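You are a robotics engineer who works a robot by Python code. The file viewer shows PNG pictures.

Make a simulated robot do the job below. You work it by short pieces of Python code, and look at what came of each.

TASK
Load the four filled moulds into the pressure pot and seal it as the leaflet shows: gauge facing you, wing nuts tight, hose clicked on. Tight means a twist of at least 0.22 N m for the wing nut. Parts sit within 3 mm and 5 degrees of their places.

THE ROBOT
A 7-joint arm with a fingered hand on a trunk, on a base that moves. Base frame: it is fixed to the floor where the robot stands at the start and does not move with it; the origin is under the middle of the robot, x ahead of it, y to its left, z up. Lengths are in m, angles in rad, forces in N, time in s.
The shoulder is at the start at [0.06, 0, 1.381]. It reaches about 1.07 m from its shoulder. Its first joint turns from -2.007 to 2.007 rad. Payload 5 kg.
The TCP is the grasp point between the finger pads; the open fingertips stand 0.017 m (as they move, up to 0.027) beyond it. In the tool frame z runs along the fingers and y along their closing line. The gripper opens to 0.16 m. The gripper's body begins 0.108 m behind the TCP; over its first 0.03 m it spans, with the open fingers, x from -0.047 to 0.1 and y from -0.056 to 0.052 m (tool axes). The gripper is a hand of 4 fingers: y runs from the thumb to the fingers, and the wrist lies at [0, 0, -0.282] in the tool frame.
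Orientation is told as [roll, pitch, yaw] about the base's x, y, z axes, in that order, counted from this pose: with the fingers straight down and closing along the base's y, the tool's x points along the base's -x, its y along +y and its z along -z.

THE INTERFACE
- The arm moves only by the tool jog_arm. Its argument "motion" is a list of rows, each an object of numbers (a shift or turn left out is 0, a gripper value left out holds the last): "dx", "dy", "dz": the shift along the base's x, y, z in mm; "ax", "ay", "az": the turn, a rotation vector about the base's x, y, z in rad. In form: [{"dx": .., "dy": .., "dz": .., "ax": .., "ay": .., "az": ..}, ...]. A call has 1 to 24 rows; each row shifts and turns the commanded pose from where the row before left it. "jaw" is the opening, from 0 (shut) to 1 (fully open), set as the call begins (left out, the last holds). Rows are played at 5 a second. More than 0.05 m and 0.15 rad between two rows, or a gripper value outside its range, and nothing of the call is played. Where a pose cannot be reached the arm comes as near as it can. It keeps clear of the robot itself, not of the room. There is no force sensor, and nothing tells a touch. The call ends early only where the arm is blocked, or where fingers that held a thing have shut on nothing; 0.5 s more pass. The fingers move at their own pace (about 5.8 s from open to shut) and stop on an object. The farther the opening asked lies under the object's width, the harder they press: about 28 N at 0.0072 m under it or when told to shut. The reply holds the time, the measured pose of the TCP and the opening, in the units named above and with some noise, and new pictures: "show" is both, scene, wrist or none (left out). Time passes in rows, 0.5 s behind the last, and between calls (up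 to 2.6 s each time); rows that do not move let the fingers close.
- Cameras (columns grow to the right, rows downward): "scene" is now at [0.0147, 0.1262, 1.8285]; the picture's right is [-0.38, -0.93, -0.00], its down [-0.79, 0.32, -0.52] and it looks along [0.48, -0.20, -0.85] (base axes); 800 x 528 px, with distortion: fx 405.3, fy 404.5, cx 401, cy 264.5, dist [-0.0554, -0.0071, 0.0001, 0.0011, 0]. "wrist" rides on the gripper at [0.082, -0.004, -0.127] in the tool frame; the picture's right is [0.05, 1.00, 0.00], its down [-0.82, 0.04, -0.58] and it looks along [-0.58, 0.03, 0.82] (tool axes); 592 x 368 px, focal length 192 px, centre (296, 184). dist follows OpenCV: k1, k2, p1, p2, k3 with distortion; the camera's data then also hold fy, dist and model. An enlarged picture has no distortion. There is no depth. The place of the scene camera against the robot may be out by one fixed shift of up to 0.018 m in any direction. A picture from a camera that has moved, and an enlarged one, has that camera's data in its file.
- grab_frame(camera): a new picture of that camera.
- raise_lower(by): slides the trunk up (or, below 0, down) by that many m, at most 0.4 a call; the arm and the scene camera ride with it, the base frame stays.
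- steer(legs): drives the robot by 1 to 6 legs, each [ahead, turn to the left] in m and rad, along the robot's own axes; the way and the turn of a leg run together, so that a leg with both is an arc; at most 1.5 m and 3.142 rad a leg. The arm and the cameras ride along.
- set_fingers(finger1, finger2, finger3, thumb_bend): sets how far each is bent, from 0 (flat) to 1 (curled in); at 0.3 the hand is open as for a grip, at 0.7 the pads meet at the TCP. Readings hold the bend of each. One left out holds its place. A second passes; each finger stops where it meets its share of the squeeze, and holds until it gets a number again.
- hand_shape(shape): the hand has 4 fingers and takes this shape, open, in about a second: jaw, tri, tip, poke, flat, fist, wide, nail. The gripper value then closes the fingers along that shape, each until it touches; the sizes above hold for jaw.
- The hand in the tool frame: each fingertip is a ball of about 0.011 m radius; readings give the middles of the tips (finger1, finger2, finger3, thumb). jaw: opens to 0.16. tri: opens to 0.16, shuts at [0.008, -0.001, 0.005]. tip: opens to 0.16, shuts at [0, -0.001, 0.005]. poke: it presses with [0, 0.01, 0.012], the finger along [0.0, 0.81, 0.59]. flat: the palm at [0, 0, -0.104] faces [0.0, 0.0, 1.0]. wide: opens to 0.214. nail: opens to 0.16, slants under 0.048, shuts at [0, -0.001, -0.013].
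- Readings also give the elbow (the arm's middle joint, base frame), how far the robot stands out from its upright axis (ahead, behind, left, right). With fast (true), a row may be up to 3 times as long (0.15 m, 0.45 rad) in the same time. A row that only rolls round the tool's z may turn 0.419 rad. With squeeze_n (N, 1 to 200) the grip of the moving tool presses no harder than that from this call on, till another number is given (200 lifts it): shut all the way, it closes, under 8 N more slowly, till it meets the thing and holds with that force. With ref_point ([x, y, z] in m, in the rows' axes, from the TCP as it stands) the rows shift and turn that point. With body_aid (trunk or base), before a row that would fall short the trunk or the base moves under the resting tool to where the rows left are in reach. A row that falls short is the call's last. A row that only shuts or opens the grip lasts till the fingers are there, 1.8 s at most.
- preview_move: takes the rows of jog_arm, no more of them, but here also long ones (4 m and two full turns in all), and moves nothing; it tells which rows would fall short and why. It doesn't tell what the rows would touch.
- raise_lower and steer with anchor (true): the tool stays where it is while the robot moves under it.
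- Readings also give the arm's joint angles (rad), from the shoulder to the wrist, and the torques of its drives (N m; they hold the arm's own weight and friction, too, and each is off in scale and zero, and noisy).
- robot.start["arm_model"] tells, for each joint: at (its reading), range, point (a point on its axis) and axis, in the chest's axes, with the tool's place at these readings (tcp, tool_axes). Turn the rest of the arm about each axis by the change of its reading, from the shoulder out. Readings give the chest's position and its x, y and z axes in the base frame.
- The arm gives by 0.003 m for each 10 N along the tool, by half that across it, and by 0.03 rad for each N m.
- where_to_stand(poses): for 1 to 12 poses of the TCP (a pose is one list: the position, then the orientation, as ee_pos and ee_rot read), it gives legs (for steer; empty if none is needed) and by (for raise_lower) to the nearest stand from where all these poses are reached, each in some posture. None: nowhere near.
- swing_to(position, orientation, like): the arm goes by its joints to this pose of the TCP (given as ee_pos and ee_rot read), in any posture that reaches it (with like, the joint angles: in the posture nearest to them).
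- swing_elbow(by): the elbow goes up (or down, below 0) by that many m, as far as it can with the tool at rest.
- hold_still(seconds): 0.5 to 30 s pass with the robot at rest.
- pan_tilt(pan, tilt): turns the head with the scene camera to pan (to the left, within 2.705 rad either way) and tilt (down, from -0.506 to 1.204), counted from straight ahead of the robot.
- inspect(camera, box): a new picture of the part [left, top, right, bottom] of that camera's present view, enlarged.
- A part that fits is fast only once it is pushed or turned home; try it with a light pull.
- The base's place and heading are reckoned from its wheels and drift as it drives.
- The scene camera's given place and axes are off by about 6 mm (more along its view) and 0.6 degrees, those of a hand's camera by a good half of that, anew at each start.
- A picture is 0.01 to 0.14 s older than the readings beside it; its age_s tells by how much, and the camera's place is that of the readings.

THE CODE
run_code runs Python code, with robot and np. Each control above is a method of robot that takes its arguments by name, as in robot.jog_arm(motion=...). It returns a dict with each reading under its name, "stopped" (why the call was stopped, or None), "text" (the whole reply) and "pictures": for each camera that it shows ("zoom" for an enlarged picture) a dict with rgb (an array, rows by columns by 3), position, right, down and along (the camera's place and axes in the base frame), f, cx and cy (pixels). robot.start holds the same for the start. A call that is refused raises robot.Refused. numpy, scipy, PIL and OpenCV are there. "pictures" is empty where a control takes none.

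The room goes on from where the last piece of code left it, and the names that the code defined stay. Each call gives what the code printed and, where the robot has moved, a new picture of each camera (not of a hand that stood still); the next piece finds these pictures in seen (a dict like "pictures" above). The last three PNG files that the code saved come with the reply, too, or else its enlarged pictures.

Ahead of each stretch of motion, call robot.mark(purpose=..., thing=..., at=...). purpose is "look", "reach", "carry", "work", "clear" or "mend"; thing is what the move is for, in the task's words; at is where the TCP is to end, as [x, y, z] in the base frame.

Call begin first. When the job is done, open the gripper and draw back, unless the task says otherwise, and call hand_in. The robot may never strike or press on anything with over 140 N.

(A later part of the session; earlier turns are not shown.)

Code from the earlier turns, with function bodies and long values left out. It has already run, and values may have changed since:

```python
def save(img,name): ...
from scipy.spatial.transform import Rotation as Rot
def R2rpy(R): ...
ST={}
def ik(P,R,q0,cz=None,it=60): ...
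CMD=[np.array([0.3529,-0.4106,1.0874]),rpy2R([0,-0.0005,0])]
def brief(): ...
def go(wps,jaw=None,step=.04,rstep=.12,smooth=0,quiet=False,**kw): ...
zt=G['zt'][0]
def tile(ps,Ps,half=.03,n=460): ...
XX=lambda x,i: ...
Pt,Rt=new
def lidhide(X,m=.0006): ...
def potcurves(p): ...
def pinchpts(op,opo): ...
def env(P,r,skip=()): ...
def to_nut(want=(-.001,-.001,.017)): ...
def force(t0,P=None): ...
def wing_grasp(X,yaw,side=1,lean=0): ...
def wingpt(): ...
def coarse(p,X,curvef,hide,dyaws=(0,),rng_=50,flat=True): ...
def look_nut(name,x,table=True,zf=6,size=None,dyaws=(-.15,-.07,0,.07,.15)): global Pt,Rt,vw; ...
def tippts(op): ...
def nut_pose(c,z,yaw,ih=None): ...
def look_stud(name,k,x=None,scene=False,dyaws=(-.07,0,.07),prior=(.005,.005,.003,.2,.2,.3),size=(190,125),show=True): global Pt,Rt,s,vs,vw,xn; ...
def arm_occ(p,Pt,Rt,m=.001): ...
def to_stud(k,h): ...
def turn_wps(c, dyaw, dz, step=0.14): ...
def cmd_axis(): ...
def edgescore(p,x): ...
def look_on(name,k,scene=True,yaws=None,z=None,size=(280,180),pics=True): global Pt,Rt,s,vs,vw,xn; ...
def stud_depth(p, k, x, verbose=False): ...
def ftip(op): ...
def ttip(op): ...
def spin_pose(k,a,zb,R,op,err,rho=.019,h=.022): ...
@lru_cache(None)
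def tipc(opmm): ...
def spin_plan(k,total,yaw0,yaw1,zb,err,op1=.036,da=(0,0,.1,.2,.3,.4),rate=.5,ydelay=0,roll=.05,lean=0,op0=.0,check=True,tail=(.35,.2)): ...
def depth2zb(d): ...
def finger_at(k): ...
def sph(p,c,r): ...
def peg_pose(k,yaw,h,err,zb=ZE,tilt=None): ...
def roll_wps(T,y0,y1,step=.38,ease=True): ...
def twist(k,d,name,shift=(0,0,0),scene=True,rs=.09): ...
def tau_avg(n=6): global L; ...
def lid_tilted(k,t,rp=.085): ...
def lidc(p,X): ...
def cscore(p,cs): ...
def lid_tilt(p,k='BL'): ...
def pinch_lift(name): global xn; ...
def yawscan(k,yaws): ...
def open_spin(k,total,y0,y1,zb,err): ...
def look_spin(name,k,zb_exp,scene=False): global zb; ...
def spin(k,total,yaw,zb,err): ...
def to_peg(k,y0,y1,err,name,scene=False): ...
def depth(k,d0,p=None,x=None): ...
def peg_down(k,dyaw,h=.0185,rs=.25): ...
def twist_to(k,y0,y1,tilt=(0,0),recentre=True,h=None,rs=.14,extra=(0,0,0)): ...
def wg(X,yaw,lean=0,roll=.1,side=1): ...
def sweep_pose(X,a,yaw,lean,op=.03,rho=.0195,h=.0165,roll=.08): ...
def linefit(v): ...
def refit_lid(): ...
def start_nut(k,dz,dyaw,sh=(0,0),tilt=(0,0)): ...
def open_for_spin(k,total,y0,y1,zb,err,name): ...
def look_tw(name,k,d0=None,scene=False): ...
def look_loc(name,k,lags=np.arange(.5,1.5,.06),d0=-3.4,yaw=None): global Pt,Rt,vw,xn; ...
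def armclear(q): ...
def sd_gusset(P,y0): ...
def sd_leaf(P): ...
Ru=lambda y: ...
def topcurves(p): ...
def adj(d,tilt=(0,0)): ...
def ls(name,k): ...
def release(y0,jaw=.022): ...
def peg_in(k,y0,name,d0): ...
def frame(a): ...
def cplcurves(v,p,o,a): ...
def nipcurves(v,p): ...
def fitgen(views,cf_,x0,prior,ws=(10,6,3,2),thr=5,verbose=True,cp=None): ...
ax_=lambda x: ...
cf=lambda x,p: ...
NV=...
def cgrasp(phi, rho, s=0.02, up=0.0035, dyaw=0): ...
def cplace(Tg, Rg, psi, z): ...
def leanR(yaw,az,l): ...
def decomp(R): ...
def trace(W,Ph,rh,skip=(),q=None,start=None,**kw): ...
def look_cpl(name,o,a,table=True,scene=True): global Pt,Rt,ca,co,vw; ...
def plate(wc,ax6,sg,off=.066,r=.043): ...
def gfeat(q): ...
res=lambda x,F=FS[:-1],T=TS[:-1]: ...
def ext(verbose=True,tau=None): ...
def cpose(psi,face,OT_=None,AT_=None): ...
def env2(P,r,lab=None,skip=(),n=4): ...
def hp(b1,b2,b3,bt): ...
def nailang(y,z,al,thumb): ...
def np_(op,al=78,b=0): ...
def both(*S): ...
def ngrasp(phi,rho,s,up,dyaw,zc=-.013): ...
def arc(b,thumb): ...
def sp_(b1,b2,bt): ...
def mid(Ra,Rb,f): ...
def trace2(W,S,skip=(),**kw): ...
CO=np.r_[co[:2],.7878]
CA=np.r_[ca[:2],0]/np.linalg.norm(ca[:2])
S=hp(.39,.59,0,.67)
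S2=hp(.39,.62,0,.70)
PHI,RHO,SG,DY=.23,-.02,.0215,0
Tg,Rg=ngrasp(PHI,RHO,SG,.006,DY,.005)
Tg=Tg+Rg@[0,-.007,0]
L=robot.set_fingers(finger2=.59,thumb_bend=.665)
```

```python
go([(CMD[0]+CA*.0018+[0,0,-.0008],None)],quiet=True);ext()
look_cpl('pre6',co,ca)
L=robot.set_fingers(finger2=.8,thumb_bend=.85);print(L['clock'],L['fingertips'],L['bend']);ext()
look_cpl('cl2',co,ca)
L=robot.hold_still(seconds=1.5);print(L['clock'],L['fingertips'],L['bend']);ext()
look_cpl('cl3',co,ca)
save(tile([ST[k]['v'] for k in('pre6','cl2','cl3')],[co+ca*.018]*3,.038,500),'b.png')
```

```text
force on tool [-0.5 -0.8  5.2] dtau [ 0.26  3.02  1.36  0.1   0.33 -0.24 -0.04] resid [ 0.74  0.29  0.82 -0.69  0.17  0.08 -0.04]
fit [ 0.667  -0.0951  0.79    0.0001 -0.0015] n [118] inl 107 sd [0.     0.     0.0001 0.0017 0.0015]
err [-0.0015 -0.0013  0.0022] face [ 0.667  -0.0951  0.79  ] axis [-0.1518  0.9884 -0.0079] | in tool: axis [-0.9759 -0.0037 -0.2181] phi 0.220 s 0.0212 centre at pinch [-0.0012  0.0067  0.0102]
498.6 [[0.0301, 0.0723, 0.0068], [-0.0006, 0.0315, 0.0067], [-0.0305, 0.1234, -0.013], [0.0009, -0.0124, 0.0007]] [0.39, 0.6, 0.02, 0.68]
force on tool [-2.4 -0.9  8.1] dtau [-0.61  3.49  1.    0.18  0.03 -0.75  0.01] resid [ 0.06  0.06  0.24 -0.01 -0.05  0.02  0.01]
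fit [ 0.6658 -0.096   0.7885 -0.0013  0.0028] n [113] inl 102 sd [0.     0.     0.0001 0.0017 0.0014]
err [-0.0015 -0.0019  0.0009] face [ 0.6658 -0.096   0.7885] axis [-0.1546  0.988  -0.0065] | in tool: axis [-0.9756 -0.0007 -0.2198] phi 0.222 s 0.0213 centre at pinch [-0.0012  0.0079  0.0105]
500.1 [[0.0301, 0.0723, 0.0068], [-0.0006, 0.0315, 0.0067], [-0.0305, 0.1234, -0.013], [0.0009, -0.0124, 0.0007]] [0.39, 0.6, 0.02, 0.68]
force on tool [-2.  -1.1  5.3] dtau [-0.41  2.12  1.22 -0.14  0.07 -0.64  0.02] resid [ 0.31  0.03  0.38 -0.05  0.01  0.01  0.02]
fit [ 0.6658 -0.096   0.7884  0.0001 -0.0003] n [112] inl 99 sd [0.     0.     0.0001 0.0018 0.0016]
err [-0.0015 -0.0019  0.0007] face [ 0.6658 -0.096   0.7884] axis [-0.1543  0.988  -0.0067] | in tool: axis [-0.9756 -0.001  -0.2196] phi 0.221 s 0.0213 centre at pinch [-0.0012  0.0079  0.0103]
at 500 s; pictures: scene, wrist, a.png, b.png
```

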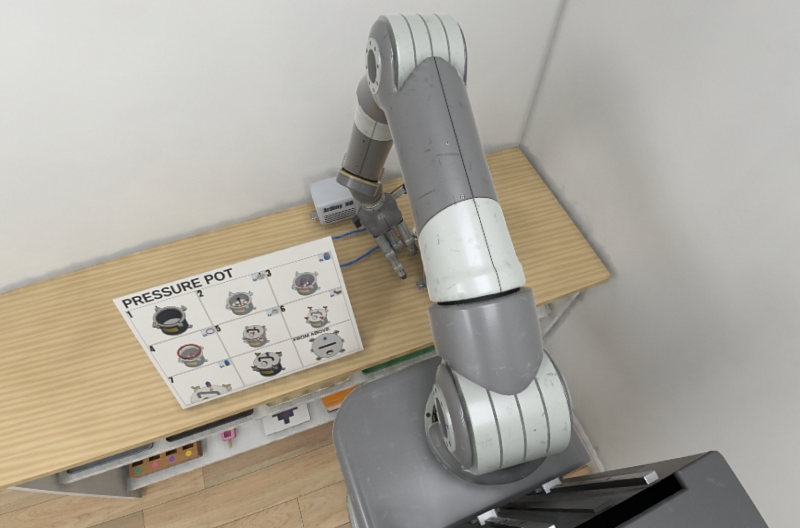

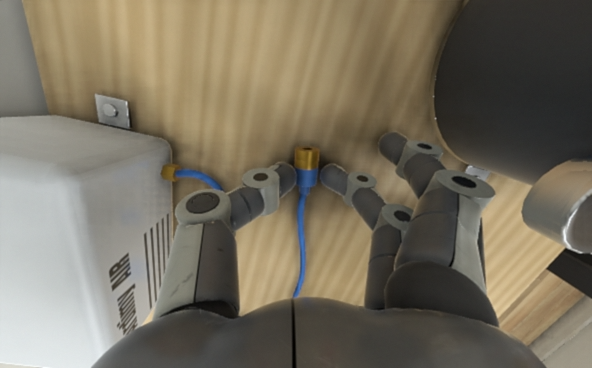

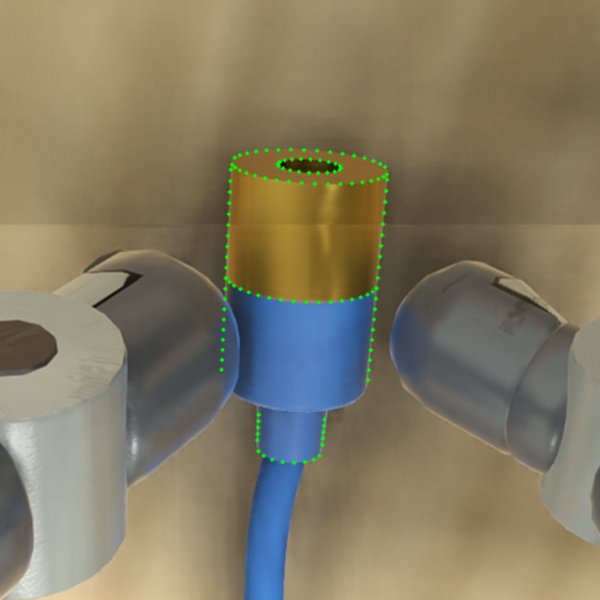

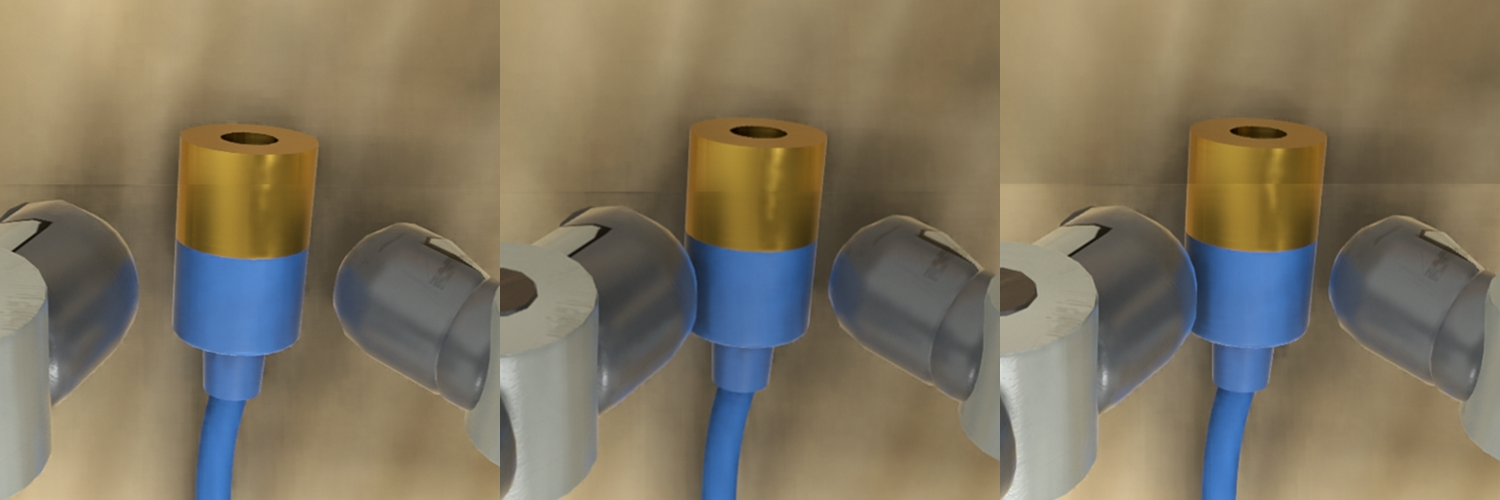

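```python
go([(CMD[0]+[0,0,.0007],None)],quiet=True,squeeze_n=27);ext();print(L['fingertips'])
L=robot.set_fingers(thumb_bend=.675);print(L['clock'],L['fingertips'],L['bend']);ext()
look_cpl('cl4',co,ca)
L=robot.set_fingers(finger2=.70,thumb_bend=.70);print(L['clock'],L['fingertips'],L['bend']);ext()
look_cpl('cl5',co,ca)
save(tile([ST[k]['v'] for k in('cl3','cl4','cl5')],[co+ca*.018]*3,.038,500),'b.png')
```

```text
force on tool [-0.8 -2.5  5.9] dtau [-1.61  3.4   1.65  0.12  0.4  -0.51 -0.05] resid [-0.2   0.36 -0.03 -0.71  0.1   0.11 -0.05]
[[0.0301, 0.0723, 0.0068], [-0.0002, 0.0313, 0.0076], [-0.0305, 0.1234, -0.013], [0.0009, -0.0124, 0.0007]]
501.6 [[0.0301, 0.0723, 0.0068], [-0.0002, 0.0313, 0.0076], [-0.0305, 0.1234, -0.013], [0.0001, -0.0193, 0.0046]] [0.39, 0.6, 0.02, 0.67]
force on tool [-0.5 -2.3  5.1] dtau [-0.81  2.95  2.26  0.52  0.33 -0.47  0.  ] resid [ 0.5   0.19  0.72 -0.33  0.03  0.05  0.  ]
fit [ 0.6674 -0.0957  0.7886  0.0008 -0.0008] n [114] inl 99 sd [0.     0.     0.0002 0.0018 0.0016]
err [-0.0013 -0.0016  0.0005] face [ 0.6674 -0.0957  0.7886] axis [-0.1535  0.9881 -0.0074] | in tool: axis [-0.9756 -0.0027 -0.2196] phi 0.221 s 0.0215 centre at pinch [-0.0013  0.0065  0.0106]
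502.5 [[0.0301, 0.0723, 0.0068], [-0.0003, 0.0298, 0.0078], [-0.0305, 0.1234, -0.013], [0.0008, -0.0134, 0.0042]] [0.39, 0.6, 0.02, 0.69]
force on tool [-3.4 -1.3 10.2] dtau [-0.56  4.58  2.02 -0.52  0.06 -0.97  0.01] resid [ 0.39  0.39  0.93 -0.54 -0.02  0.12  0.01]
fit [ 0.6662 -0.0953  0.7899  0.0001  0.0004] n [109] inl 97 sd [0.     0.     0.0001 0.0018 0.0018]
err [-0.0019 -0.0006  0.0034] face [ 0.6662 -0.0953  0.7899] axis [-0.1539  0.9881 -0.0075] | in tool: axis [-0.9755  0.0002 -0.2201] phi 0.222 s 0.0221 centre at pinch [-0.0016  0.0072  0.0122]
at 503 s; pictures: scene, wrist, a.png, b.png
```

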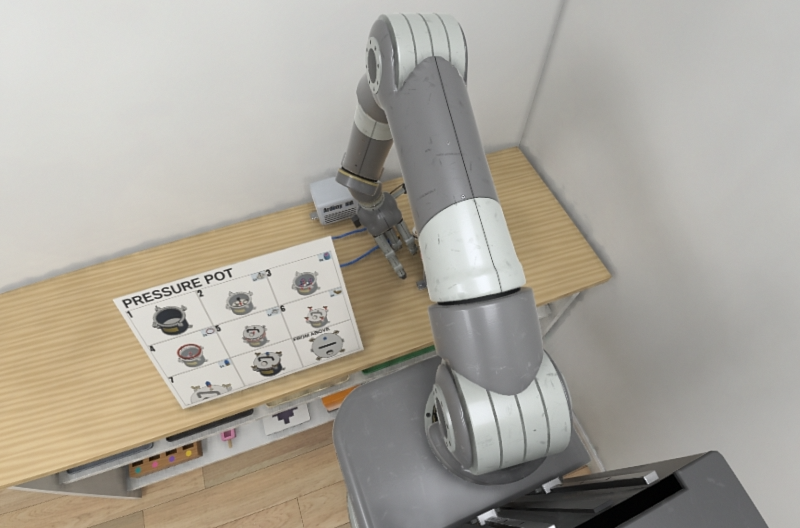

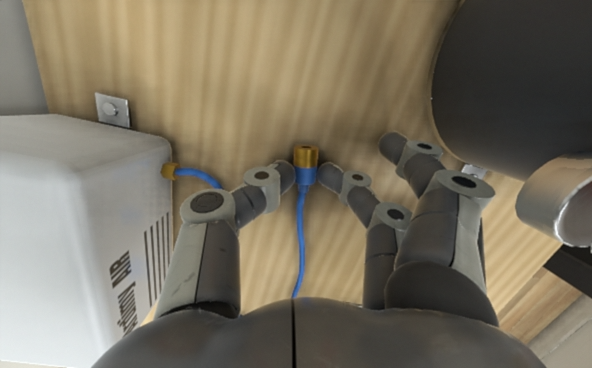

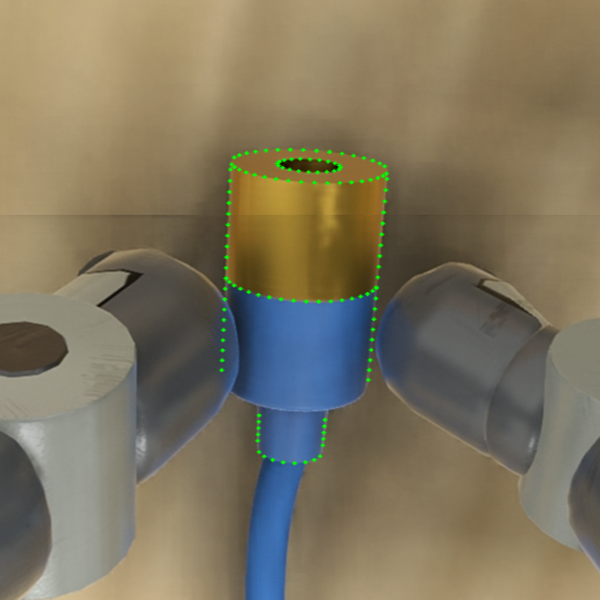

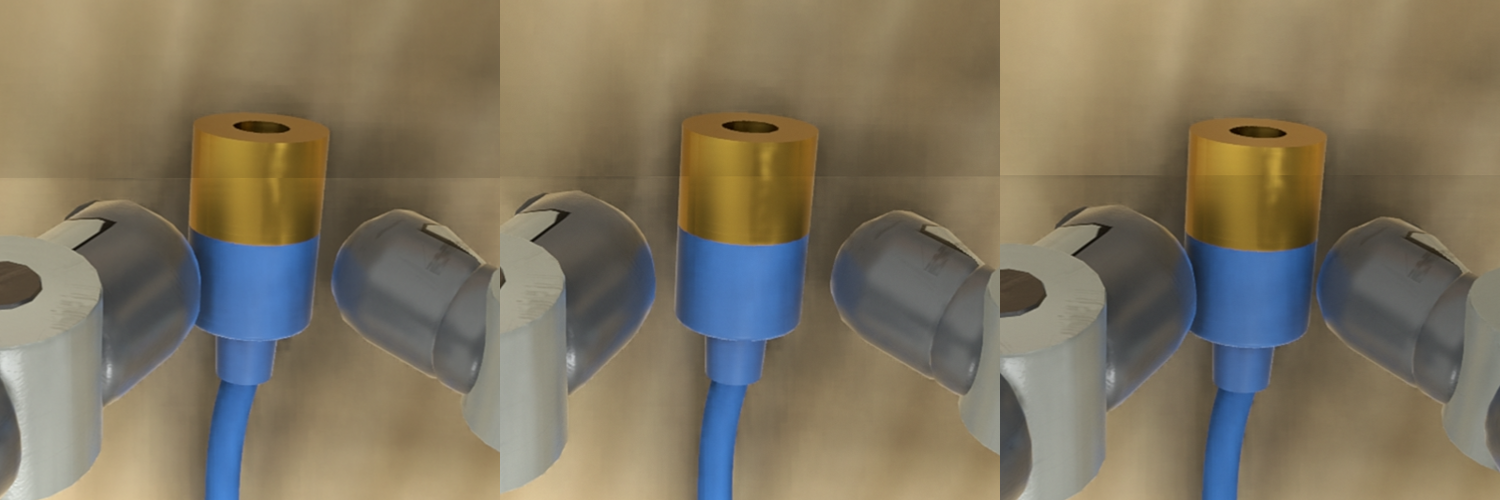

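```python
piv=CMD[0]+CMD[1]@np.array(L['fingertips'][1]);Q=Rot.from_rotvec(CA*.055).as_matrix()
T1=piv+Q@(CMD[0]-piv);R1=Q@CMD[1];print(T1-CMD[0],R2rpy(R1))
go([(T1+[0,0,.0004],R1)],rstep=.03,quiet=True);ext();print(L['fingertips'])
look_cpl('cl6',co,ca)
L=robot.set_fingers(finger2=.71,thumb_bend=.73);print(L['clock'],L['fingertips'],L['bend']);ext()
look_cpl('cl7',co,ca)
L=robot.hold_still(seconds=1.);print(L['clock'],L['fingertips'],L['bend']);ext()
look_cpl('cl8',co,ca)
save(tile([ST[k]['v'] for k in('cl6','cl7','cl8')],[co+ca*.018]*3,.038,500),'b.png')
```

```text
[ 0.0004  0.0001 -0.0016] [0.0359 0.2299 1.733 ]
force on tool [-2.3 -0.9  7.4] dtau [-0.37  3.51  1.27 -0.45  0.12 -0.7  -0.04] resid [ 0.28  0.36  0.57 -0.59  0.03  0.09 -0.04]
[[0.0301, 0.0723, 0.0068], [-0.0003, 0.0277, 0.0084], [-0.0305, 0.1234, -0.013], [0.0008, -0.0134, 0.0042]]
fit [ 0.6665 -0.095   0.7888 -0.0008  0.002 ] n [106] inl 91 sd [0.     0.     0.0001 0.0017 0.0019]
err [-0.0012  0.0001  0.0024] face [ 0.6665 -0.095   0.7888] axis [-0.1559  0.9877 -0.0068] | in tool: axis [-0.9749 -0.0012 -0.2225] phi 0.224 s 0.0223 centre at pinch [-0.0015  0.0076  0.0115]
504.7 [[0.0301, 0.0723, 0.0068], [0.0, 0.0289, 0.0084], [-0.0305, 0.1234, -0.013], [-0.0002, -0.0076, 0.0051]] [0.39, 0.6, 0.02, 0.7]
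force on tool [1.  0.7 9.4] dtau [ 0.31  5.32 -1.16  2.79  0.28 -0.06 -0.  ] resid [-0.13 -0.3  -0.46  0.41  0.01 -0.08 -0.  ]
fit [ 0.6658 -0.0954  0.7885  0.0001  0.0176] n [94] inl 85 sd [0.     0.     0.0001 0.0017 0.0021]
err [0.0005 0.0002 0.0031] face [ 0.6658 -0.0954  0.7885] axis [-0.1732  0.9849 -0.0069] | in tool: axis [-0.9749  0.0158 -0.2221] phi 0.224 s 0.0223 centre at pinch [-0.0015  0.0104  0.0125]
505.7 [[0.0301, 0.0723, 0.0068], [0.0001, 0.0271, 0.0086], [-0.0305, 0.1234, -0.013], [-0.0001, -0.0062, -0.0007]] [0.39, 0.61, 0.02, 0.69]
force on tool [-2.2 -0.5  9.7] dtau [-0.54  4.68  0.66  0.28  0.04 -0.71  0.01] resid [-0.11  0.28  0.29 -0.32 -0.06  0.08  0.01]
fit [ 0.667  -0.0948  0.7902 -0.0065  0.0404] n [92] inl 83 sd [0.     0.     0.0002 0.0018 0.0017]
err [-0.0008 -0.0002  0.0037] face [ 0.667  -0.0948  0.7902] axis [-0.2128  0.9771 -0.0003] | in tool: axis [-0.9722  0.0588 -0.2266] phi 0.229 s 0.0214 centre at pinch [-0.001   0.0086  0.0114]
at 506 s; pictures: scene, wrist, a.png, b.png
```

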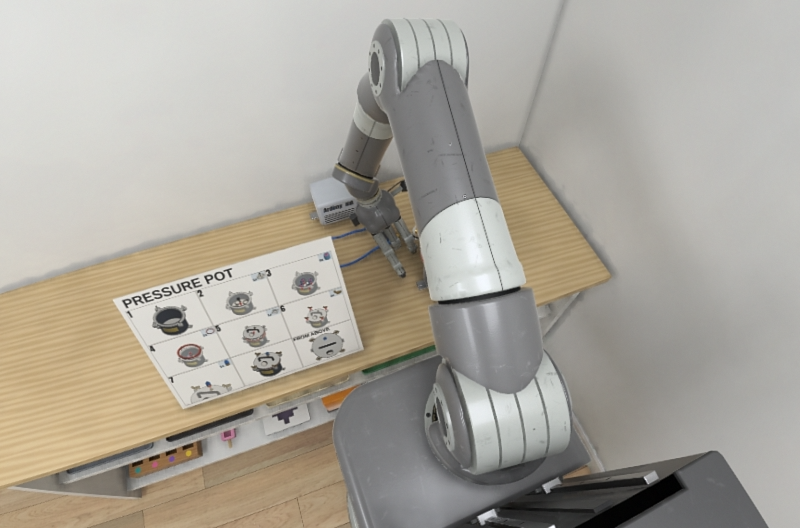

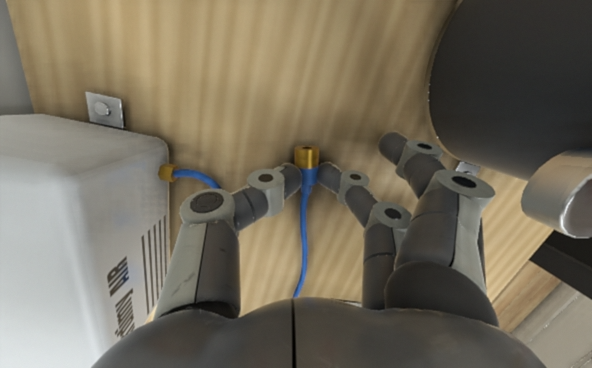

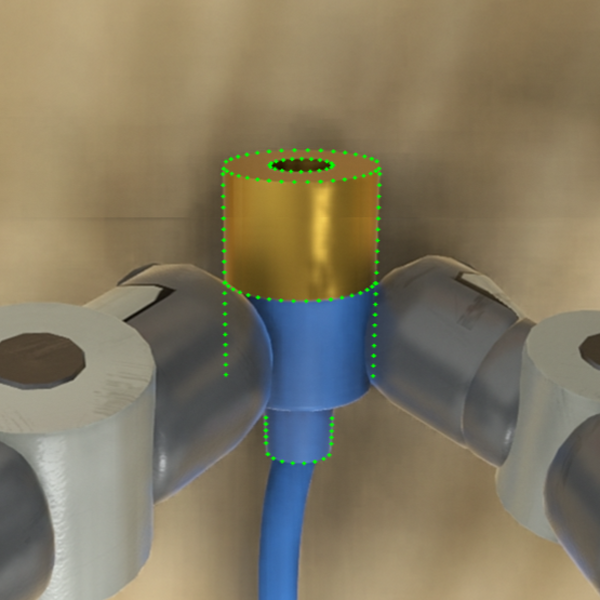

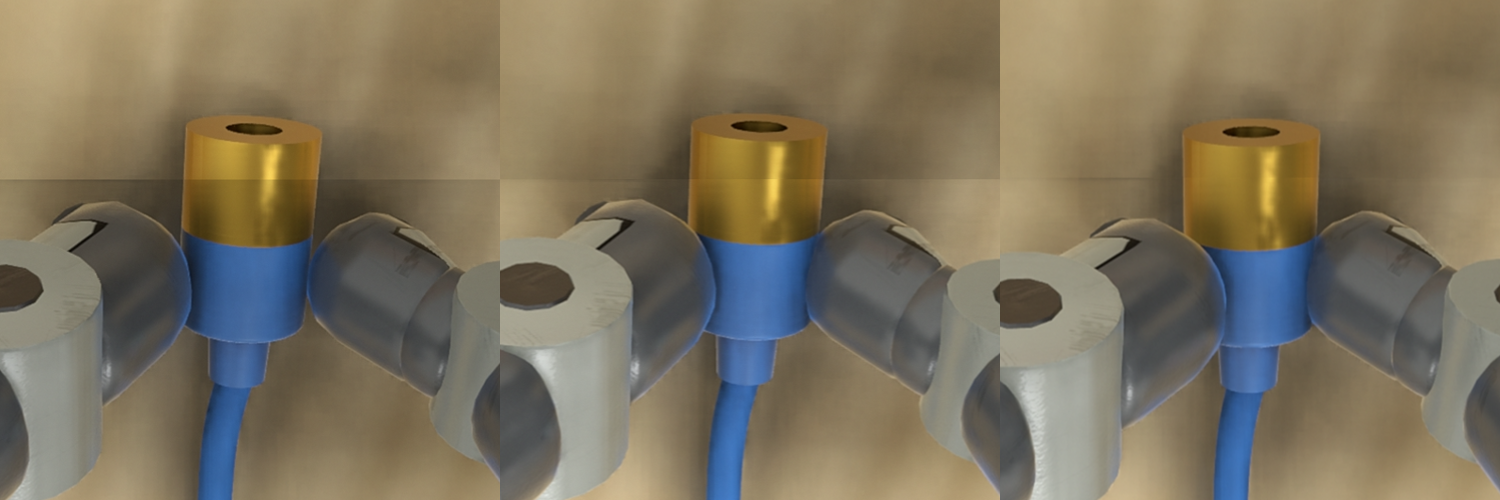

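```python
def wedge():
    ot=Rt.T@(co-Pt);at=Rt.T@ca;f=np.array(L['fingertips'][1]);t=np.array(L['fingertips'][3]);pp=lambda v:(v-ot)-at*((v-ot)@at);a,b=pp(f),pp(t)
    w=np.degrees(np.arctan2(np.cross(a,-b)@at,-a@b))/2
    print('t',L['clock'],'f2',(f[1:]*1e3).round(1),'th',(t[1:]*1e3).round(1),'dist %.1f %.1f wedge %.1f'%(np.linalg.norm(a)*1e3,np.linalg.norm(b)*1e3,w),'F',ext(False).round(1))
wedge()
L=robot.set_fingers(thumb_bend=.695);look_cpl('cl9',co,ca);wedge()
```

```text
t 505.7 f2 [27.1  8.6] th [-6.2 -0.7] dist 18.7 19.1 wedge -23.9 F [-2.2 -0.5  9.7]
fit [ 0.6716 -0.0945  0.7896  0.0058 -0.042 ] n [98] inl 90 sd [0.     0.     0.0001 0.0017 0.0019]
err [-0.0012 -0.0002  0.0042] face [ 0.6716 -0.0945  0.7896] axis [-0.1716  0.9851 -0.0061] | in tool: axis [-0.9748  0.0149 -0.2226] phi 0.225 s 0.0223 centre at pinch [-0.0016  0.0029  0.0122]
t 507.0 f2 [20.5  9.3] th [-16.2   4.4] dist 17.9 20.7 wedge -16.6 F [-3.6  0.3 10.1]
at 507 s; pictures: scene, wrist, a.png
```

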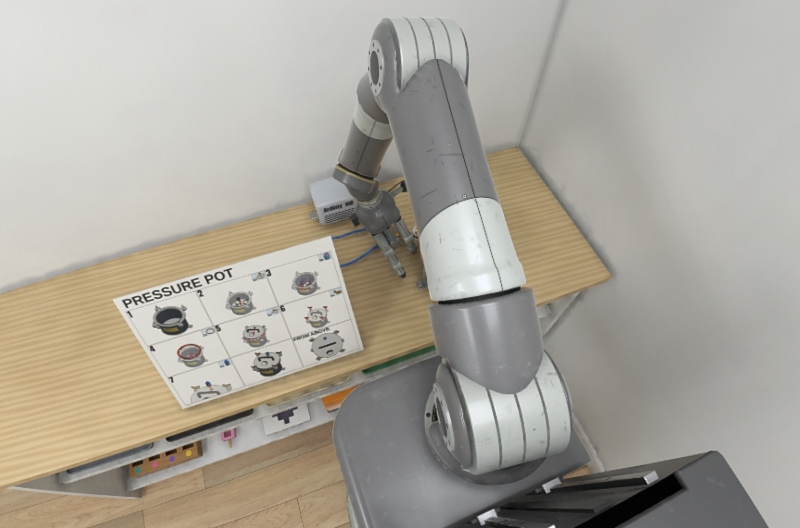

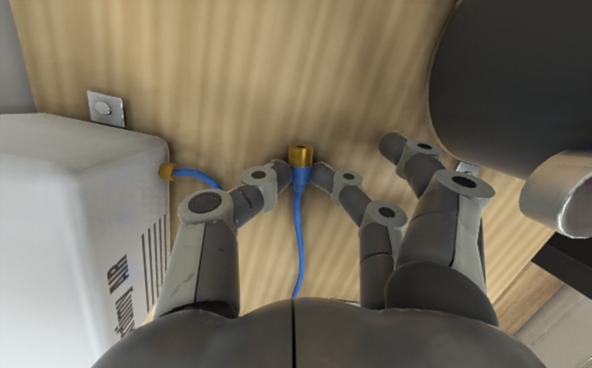

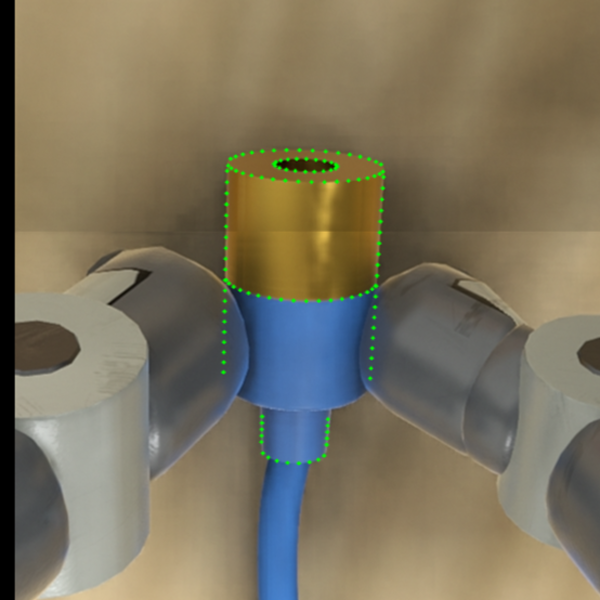

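```python
L=robot.set_fingers(finger2=.755);look_cpl('cl10',co,ca);wedge()
L=robot.hold_still(seconds=.6);look_cpl('cl11',co,ca);wedge()
```

```text
fit [ 0.6709 -0.0936  0.7889  0.0016  0.0154] n [95] inl 86 sd [0.     0.     0.0002 0.0017 0.0017]
err [-0.0014  0.0007  0.003 ] face [ 0.6709 -0.0936  0.7889] axis [-0.1868  0.9824 -0.0077] | in tool: axis [-0.9747  0.031  -0.2216] phi 0.224 s 0.0222 centre at pinch [-0.0014  0.0037  0.0119]
t 508.3 f2 [20.4  8.1] th [-13.8   3.6] dist 17.2 19.4 wedge -19.6 F [-0.2  0.2  8.1]
fit [ 0.673  -0.0944  0.7895 -0.0021 -0.0086] n [97] inl 93 sd [0.     0.     0.0002 0.0018 0.0013]
err [-0.0012 -0.0003  0.004 ] face [ 0.673  -0.0944  0.7895] axis [-0.1783  0.984  -0.0056] | in tool: axis [-0.9747  0.0223 -0.2226] phi 0.225 s 0.0223 centre at pinch [-0.0016  0.0016  0.0121]
t 508.9 f2 [19.7  7.7] th [-15.4   5.2] dist 18.7 18.4 wedge -18.5 F [-2.7  0.1  9. ]
at 509 s; pictures: scene, wrist, a.png
```

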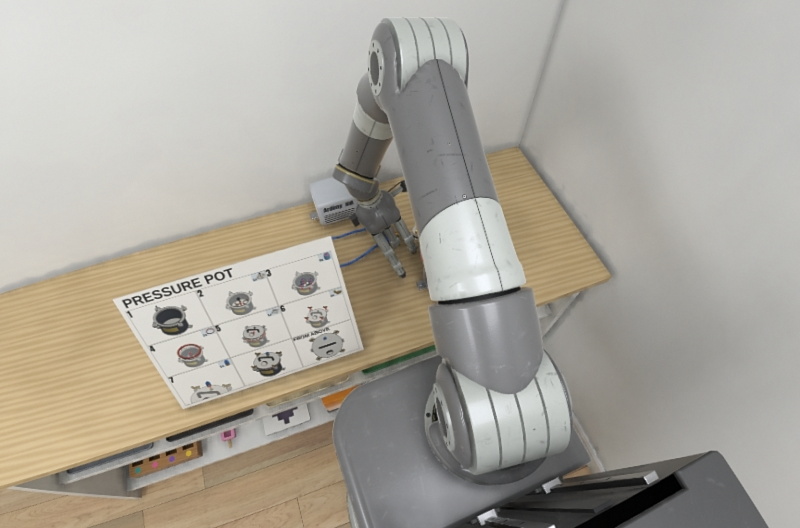

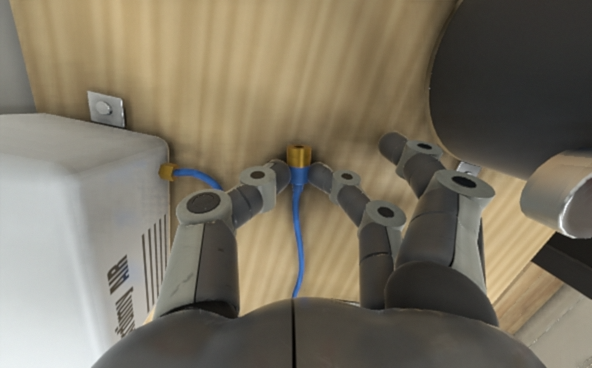

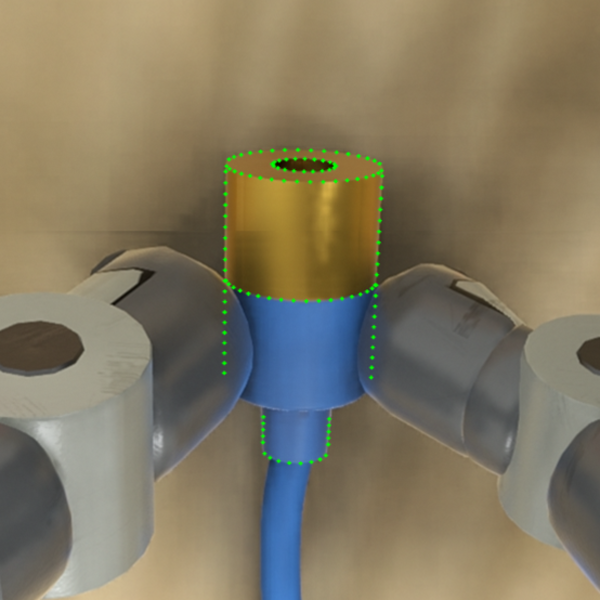

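```python
robot.mark(purpose='carry',thing='hose coupling',at=[.572,-.18,.965])
S2=hp(.39,.65,0,.69);T1=CMD[0]+CA*.003+[.004,0,.015];print(env2(S2[0]@CMD[1].T+T1,S2[1],S2[2],('table',),2))
go([(T1,None)],step=.004,quiet=True);look_cpl('h3',None,ca);wedge()
L=robot.hold_still(seconds=2.);look_cpl('h4',None,ca);wedge()
save(tile([ST[k]['v'] for k in('h3','h4')],[co+ca*.018]*2,.038,600),'b.png')
```

```text
[(6, 'earBL', 'd1.0.5'), (17, 'nutBL', 'd1.1.1')]
fit [ 0.6759 -0.0911  0.7988  0.0112  0.0279] n [96] inl 88 sd [0.     0.     0.0002 0.0017 0.0015]
err [-0.0011  0.0001 -0.0013] face [ 0.6759 -0.0911  0.7988] axis [-0.2033  0.979  -0.0162] | in tool: axis [-0.9763  0.0498 -0.2105] phi 0.212 s 0.0220 centre at pinch [-0.0016  0.0028  0.0129]
t 510.2 f2 [21.1  8.8] th [-14.2   3.2] dist 18.8 19.6 wedge -21.5 F [-0.1  0.3 -1.3]
fit [ 0.6756 -0.0912  0.7989 -0.0008  0.003 ] n [93] inl 81 sd [0.     0.     0.0002 0.0018 0.0015]
err [-0.0008  0.0001 -0.0008] face [ 0.6756 -0.0912  0.7989] axis [-0.2062  0.9784 -0.0154] | in tool: axis [-0.976   0.0528 -0.2112] phi 0.213 s 0.0220 centre at pinch [-0.0016  0.0034  0.0132]
t 512.2 f2 [21.1  8.8] th [-13.    2.6] dist 18.3 19.6 wedge -23.9 F [ 0.4  0.1 -0.5]
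at 512 s; pictures: scene, wrist, a.png, b.png
```

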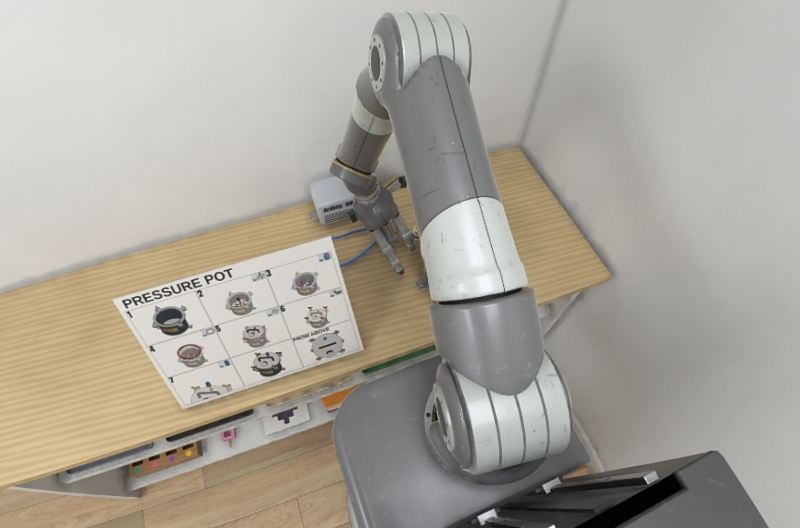

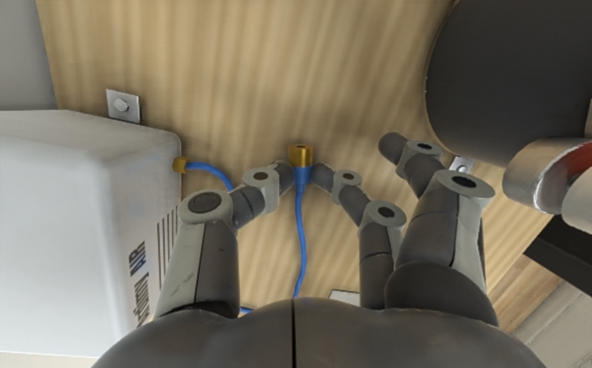

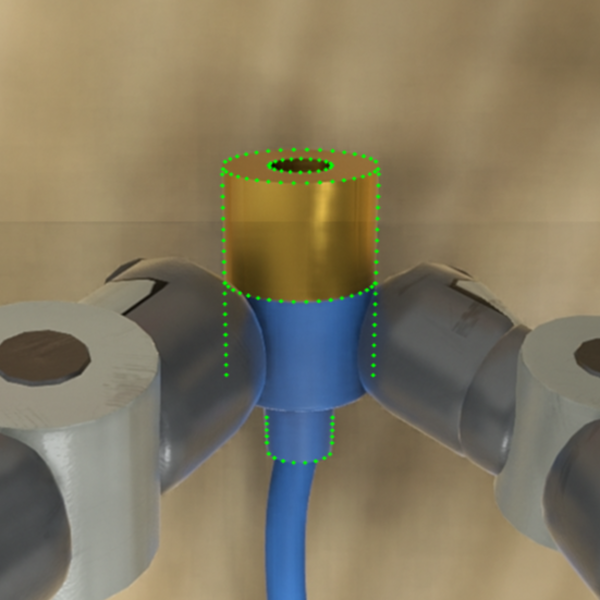

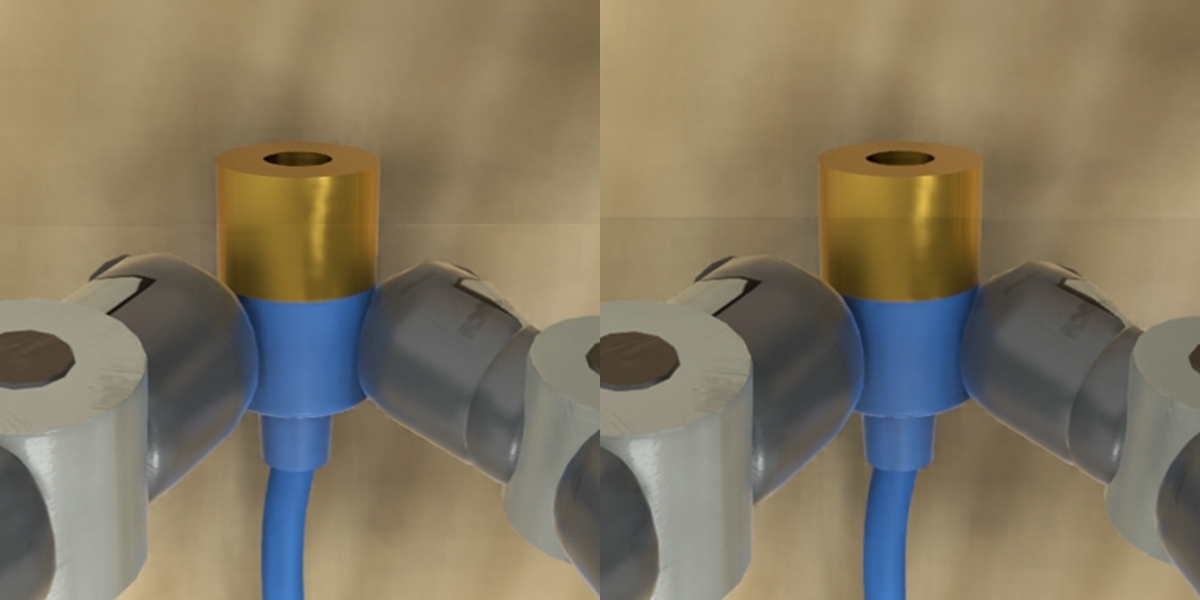

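```python
OT=Rt.T@(co-Pt);AT=Rt.T@ca
y0,az0,l0=decomp(CMD[1]);print(y0,az0,l0)
PSI=.95
Th,Rh=cpose(PSI,[NV[0],NV[1],.955]);y1,az1,l1=decomp(Rh);print(y1,az1,l1)
for psi in(.85,.95,1.0,1.05):
    T2,R2=cpose(psi,[NV[0],NV[1],.921]);q_,e=ik(T2,R2,[-0.48,1.22,-0.68,1.48,-0.66,1.56,0.28]);print(psi,env2(S2[0]@R2.T+T2,S2[1],S2[2],('nipple',),4),armclear(q_))
W=[(np.array([.682,-.055,.845]),leanR(y0-.04,1.5,.25)),
   (np.array([.688,-.045,.89]),leanR(y0-.15,1.45,.28)),
   (np.array([.69,-.048,.945]),leanR(y0-.45,1.38,.33)),
   (np.array([.688,-.06,.985]),leanR(y0-1.1,1.3,.40)),
   (np.array([.68,-.08,1.008]),leanR(y0-1.9,1.22,.5)),
   (np.array([.665,-.10,1.02]),leanR(y0-2.7,1.14,.66)),
   (np.array([.635,-.13,1.02]),leanR(y0-3.35,1.06,.9)),
   (np.array([.598,-.16,1.005]),leanR(y1+.12,.98,1.2)),
   (Th,Rh)]
trace2(W,S2,step=.04,rstep=.28)
```

```text
1.7288470321212488 1.5764512406856594 0.23260120561951236
-2.2456500055995727 0.95 1.3579774140892156
0.85 [(3, 'nutBL', 'd4.0.5'), (14, 'pot', 'd4.2.5'), (21, 'earBL', 'd4.1.2'), (29, 'handle', 'd4.1.4')] 29
0.95 [(5, 'nutBL', 'd4.0.4'), (14, 'pot', 'd4.2.5'), (24, 'earBL', 'd4.1.2'), (24, 'handle', 'd4.1.4')] 20
1.0 [(7, 'nutBL', 'd4.0.4'), (14, 'pot', 'd4.2.5'), (22, 'handle', 'd4.1.3'), (25, 'earBL', 'd4.1.2')] 14
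1.05 [(9, 'nutBL', 'd4.0.3'), (14, 'pot', 'd4.2.5'), (19, 'handle', 'd4.1.3'), (27, 'earBL', 'd4.1.2')] 7
0 [ 0.675 -0.068  0.812] [(6, 'earBL', 'd1.0.5'), (15, 'table', 'd4.2.5')] 80 [ 0.17  1.05  0.21  1.67 -0.99  0.67 -2.81] 
1 [ 0.682 -0.055  0.845] [(13, 'earBL', 'd1.1.5'), (23, 'nutBL', 'd1.1.5')] 91 [ 0.15  1.    0.23  1.66 -0.96  0.77 -2.83] 
2 [ 0.685 -0.05   0.867] [(19, 'earBL', 'd1.2.3'), (30, 'nutBL', 'd1.2.4')] 102 [ 0.13  0.96  0.23  1.66 -0.95  0.82 -2.81] 
3 [ 0.688 -0.045  0.89 ] [(26, 'earBL', 'd1.2.5'), (35, 'nutBL', 'd1.2.2')] 115 [ 0.11  0.92  0.23  1.65 -0.93  0.88 -2.79] 
4 [ 0.689 -0.046  0.918] [(32, 'earBL', 'd1.2.5'), (39, 'nutBL', 'd1.2.5')] 134 [ 0.09  0.88  0.2   1.65 -0.9   0.94 -2.7 ] 
5 [ 0.69  -0.048  0.945] [(48, 'earBL', 'd1.2.5'), (49, 'nutBL', 'd1.2.5')] 154 [ 0.06  0.84  0.18  1.64 -0.88  1.01 -2.61] 
6 [ 0.689 -0.052  0.958] [(60, 'nutBL', 'd1.2.5'), (62, 'earBL', 'd1.2.5')] 163 [ 0.02  0.82  0.13  1.63 -0.86  1.04 -2.43] 
7 [ 0.689 -0.056  0.972] [(73, 'nutBL', 'd1.2.5'), (76, 'earBL', 'd1.2.5')] 173 [-0.01  0.8   0.09  1.62 -0.83  1.08 -2.25] 
8 [ 0.688 -0.06   0.985] [(86, 'nutBL', 'd1.2.5'), (87, 'wallB', 'b20')] 185 [-0.04  0.79  0.05  1.6  -0.81  1.12 -2.09] 
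9 [ 0.685 -0.067  0.993] [(86, 'wallB', 'b20'), (97, 'nutBL', 'd1.2.5')] 188 [-0.09  0.78 -0.02  1.6  -0.79  1.14 -1.85] 
10 [ 0.683 -0.073  1.   ] [(83, 'wallB', 'b20'), (101, 'comp', 'd3.2.5')] 192 [-0.14  0.79 -0.08  1.59 -0.78  1.18 -1.62] 
11 [ 0.68  -0.08   1.008] [(78, 'wallB', 'b20'), (86, 'comp', 'd3.2.5')] 198 [-0.17  0.79 -0.14  1.57 -0.75  1.22 -1.41] 
12 [ 0.675 -0.087  1.012] [(77, 'wallB', 'b20'), (78, 'comp', 'd3.2.5')] 194 [-0.23  0.81 -0.21  1.56 -0.75  1.25 -1.16] 
13 [ 0.67  -0.093  1.016] [(74, 'wallB', 'b20'), (80, 'comp', 'd3.2.5')] 193 [-0.29  0.83 -0.28  1.55 -0.74  1.29 -0.93] 
14 [ 0.665 -0.1    1.02 ] [(67, 'wallB', 'b20'), (90, 'comp', 'd3.2.5')] 193 [-0.33  0.86 -0.34  1.52 -0.73  1.35 -0.72] 
15 [ 0.655 -0.11   1.02 ] [(69, 'wallB', 'b20'), (86, 'nutBL', 'd4.2.5')] 180 [-0.38  0.9  -0.41  1.52 -0.74  1.38 -0.52] 
16 [ 0.645 -0.12   1.02 ] [(67, 'wallB', 'b20'), (80, 'nutBL', 'd4.2.5')] 169 [-0.43  0.95 -0.48  1.51 -0.75  1.43 -0.34] 
17 [ 0.635 -0.13   1.02 ] [(61, 'wallB', 'b20'), (76, 'nutBL', 'd4.2.5')] 159 [-0.46  1.01 -0.54  1.48 -0.74  1.5  -0.18] 
18 [ 0.616 -0.145  1.012] [(63, 'wallB', 'b20'), (65, 'nutBL', 'd4.2.5')] 126 [-0.51  1.12 -0.61  1.46 -0.77  1.57  0.02] 
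19 [ 0.598 -0.16   1.005] [(59, 'nutBL', 'd4.2.5'), (60, 'wallB', 'b20')] 94 [-0.53  1.25 -0.68  1.41 -0.78  1.69  0.19] 
20 [ 0.584 -0.168  0.992] [(49, 'handle', 'd4.2.5'), (49, 'nipple', 'd4.2.5')] 68 [-0.54  1.32 -0.7   1.4  -0.8   1.72  0.24] 
21 [ 0.576 -0.173  0.984] [(39, 'handle', 'd4.2.5'), (41, 'nipple', 'd4.2.5')] 53 [-0.54  1.36 -0.7   1.39 -0.8   1.74  0.26] 
22 [ 0.571 -0.175  0.98 ] [(32, 'handle', 'd4.2.5'), (36, 'nipple', 'd4.2.5')] 44 [-0.54  1.38 -0.71  1.39 -0.81  1.75  0.28] 
23 [ 0.57  -0.176  0.978] [(30, 'handle', 'd4.1.4'), (34, 'nipple', 'd4.2.5')] 41 [-0.54  1.39 -0.71  1.38 -0.81  1.75  0.28]
at 512 s; pictures: none, as the robot has not moved
```

```python
robot.mark(purpose='carry',thing='hose coupling',at=Th.tolist())
ok=go([(W[0][0],W[0][1],.008)]+W[1:2],step=.011,rstep=.1,smooth=1,quiet=True);look_cpl('h5',None,ca);wedge()
```

```text
fit [ 0.6851 -0.0702  0.8789  0.0165  0.001 ] n [96] inl 76 sd [0.     0.     0.0002 0.0018 0.0015]
err [-0.0003 -0.0012  0.0004] face [ 0.6851 -0.0702  0.8789] axis [-0.0626  0.9947 -0.0817] | in tool: axis [-0.9794  0.0531 -0.195 ] phi 0.197 s 0.0219 centre at pinch [-0.0015  0.0034  0.0135]
t 514.9 f2 [21.1  8.8] th [-13.    2.6] dist 18.3 19.8 wedge -24.8 F [-0.2  0.7 -0.3]
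at 515 s; pictures: scene, wrist, a.png
```

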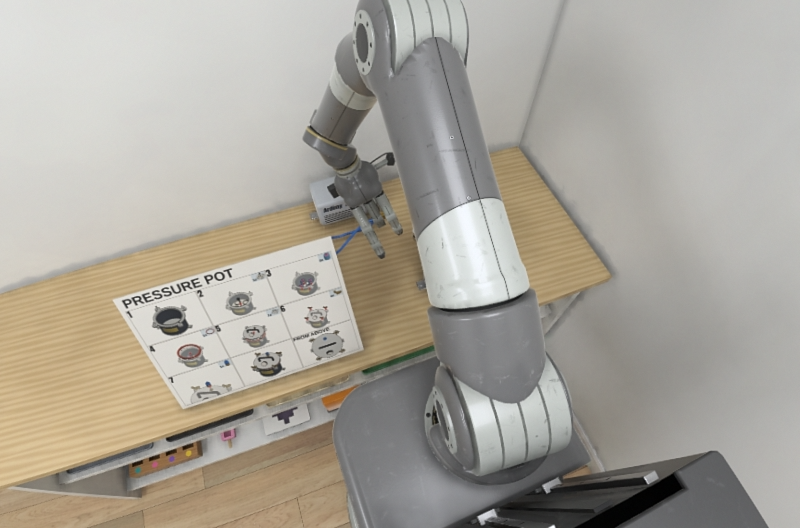

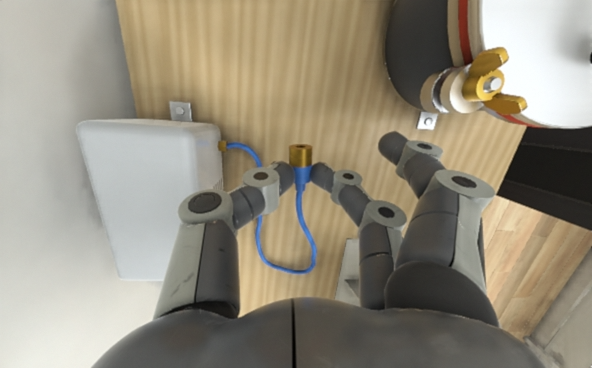

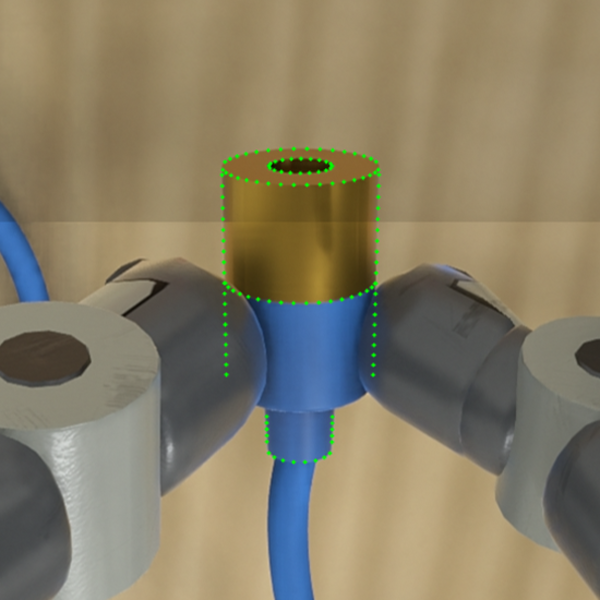

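```python
ok=go(W[2:5],step=.014,rstep=.125,smooth=1,quiet=True);look_cpl('h6',None,ca);wedge()
```

```text
fit [ 0.657  -0.0808  0.9916  0.0009 -0.02  ] n [97] inl 91 sd [0.0001 0.0001 0.0001 0.0017 0.0014]
err [-0.001   0.0017 -0.0012] face [ 0.657  -0.0808  0.9916] axis [ 0.9974 -0.0325  0.0644] | in tool: axis [-0.9763  0.0702 -0.2049] phi 0.207 s 0.0218 centre at pinch [-0.0016  0.0036  0.0137]
t 518.9 f2 [21.1  9.1] th [-13.    2.6] dist 18.1 20.0 wedge -24.6 F [-0.2 -0.  -0.2]
at 519 s; pictures: scene, wrist, a.png
```

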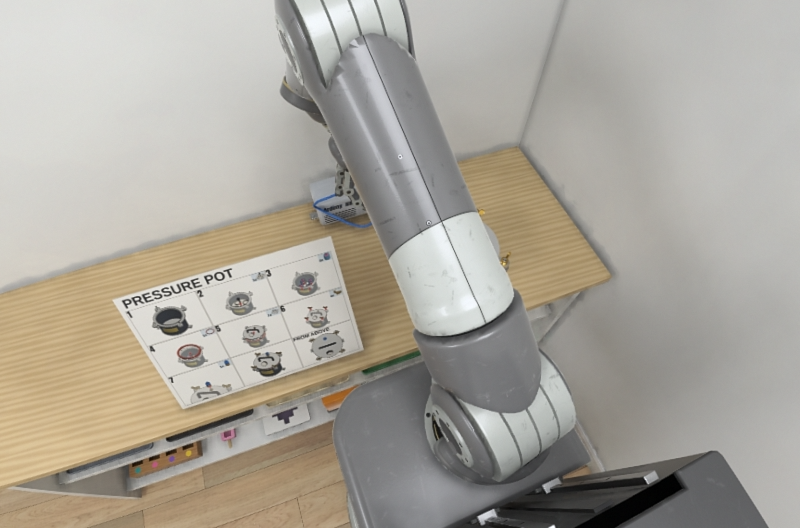

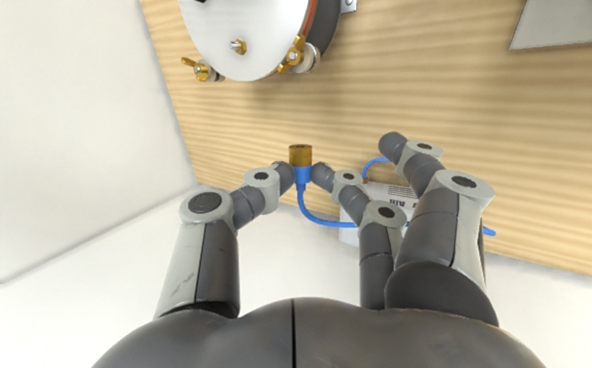

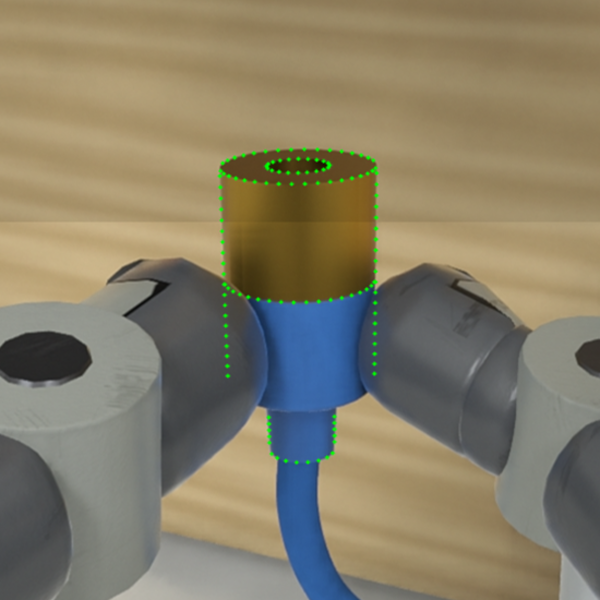

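```python
ok=go(W[5:8],step=.016,rstep=.125,smooth=1,quiet=True);look_cpl('h7',None,ca);wedge();brief()
```

```text
fit [ 0.5958 -0.17    0.9784 -0.0048  0.0043] n [99] inl 90 sd [0.0001 0.0002 0.     0.0016 0.0014]
err [ 0.002  -0.0012 -0.0016] face [ 0.5958 -0.17    0.9784] axis [-0.0013 -0.196   0.9806] | in tool: axis [-0.9776  0.0692 -0.1987] phi 0.201 s 0.0218 centre at pinch [-0.0015  0.0037  0.0137]
t 523.1 f2 [21.1  9.1] th [-13.    2.6] dist 18.1 20.1 wedge -24.5 F [-0.5  0.7 -1.9]
t 523.1 stop None pos [0.5979, -0.1591, 1.0045] rot [-0.097, -1.201, -2.057] w 0.0761 | cmd [ 0.598 -0.16   1.005] [-0.0922 -1.1983 -2.0627]
  q [-0.534, 1.25, -0.689, 1.41, -0.78, 1.686, 0.18] tau [0.21, -29.21, -12.4, -3.48, -2.03, 0.29, 0.31] elbow [0.4591, 0.1722, 1.3538] chest 1.2599
  tips [[0.0301, 0.0723, 0.0068], [0.0001, 0.0211, 0.0091], [-0.0305, 0.1234, -0.013], [-0.0001, -0.013, 0.0026]] [0.39, 0.64, 0.03, 0.69]
at 523 s; pictures: scene, wrist, a.png
```

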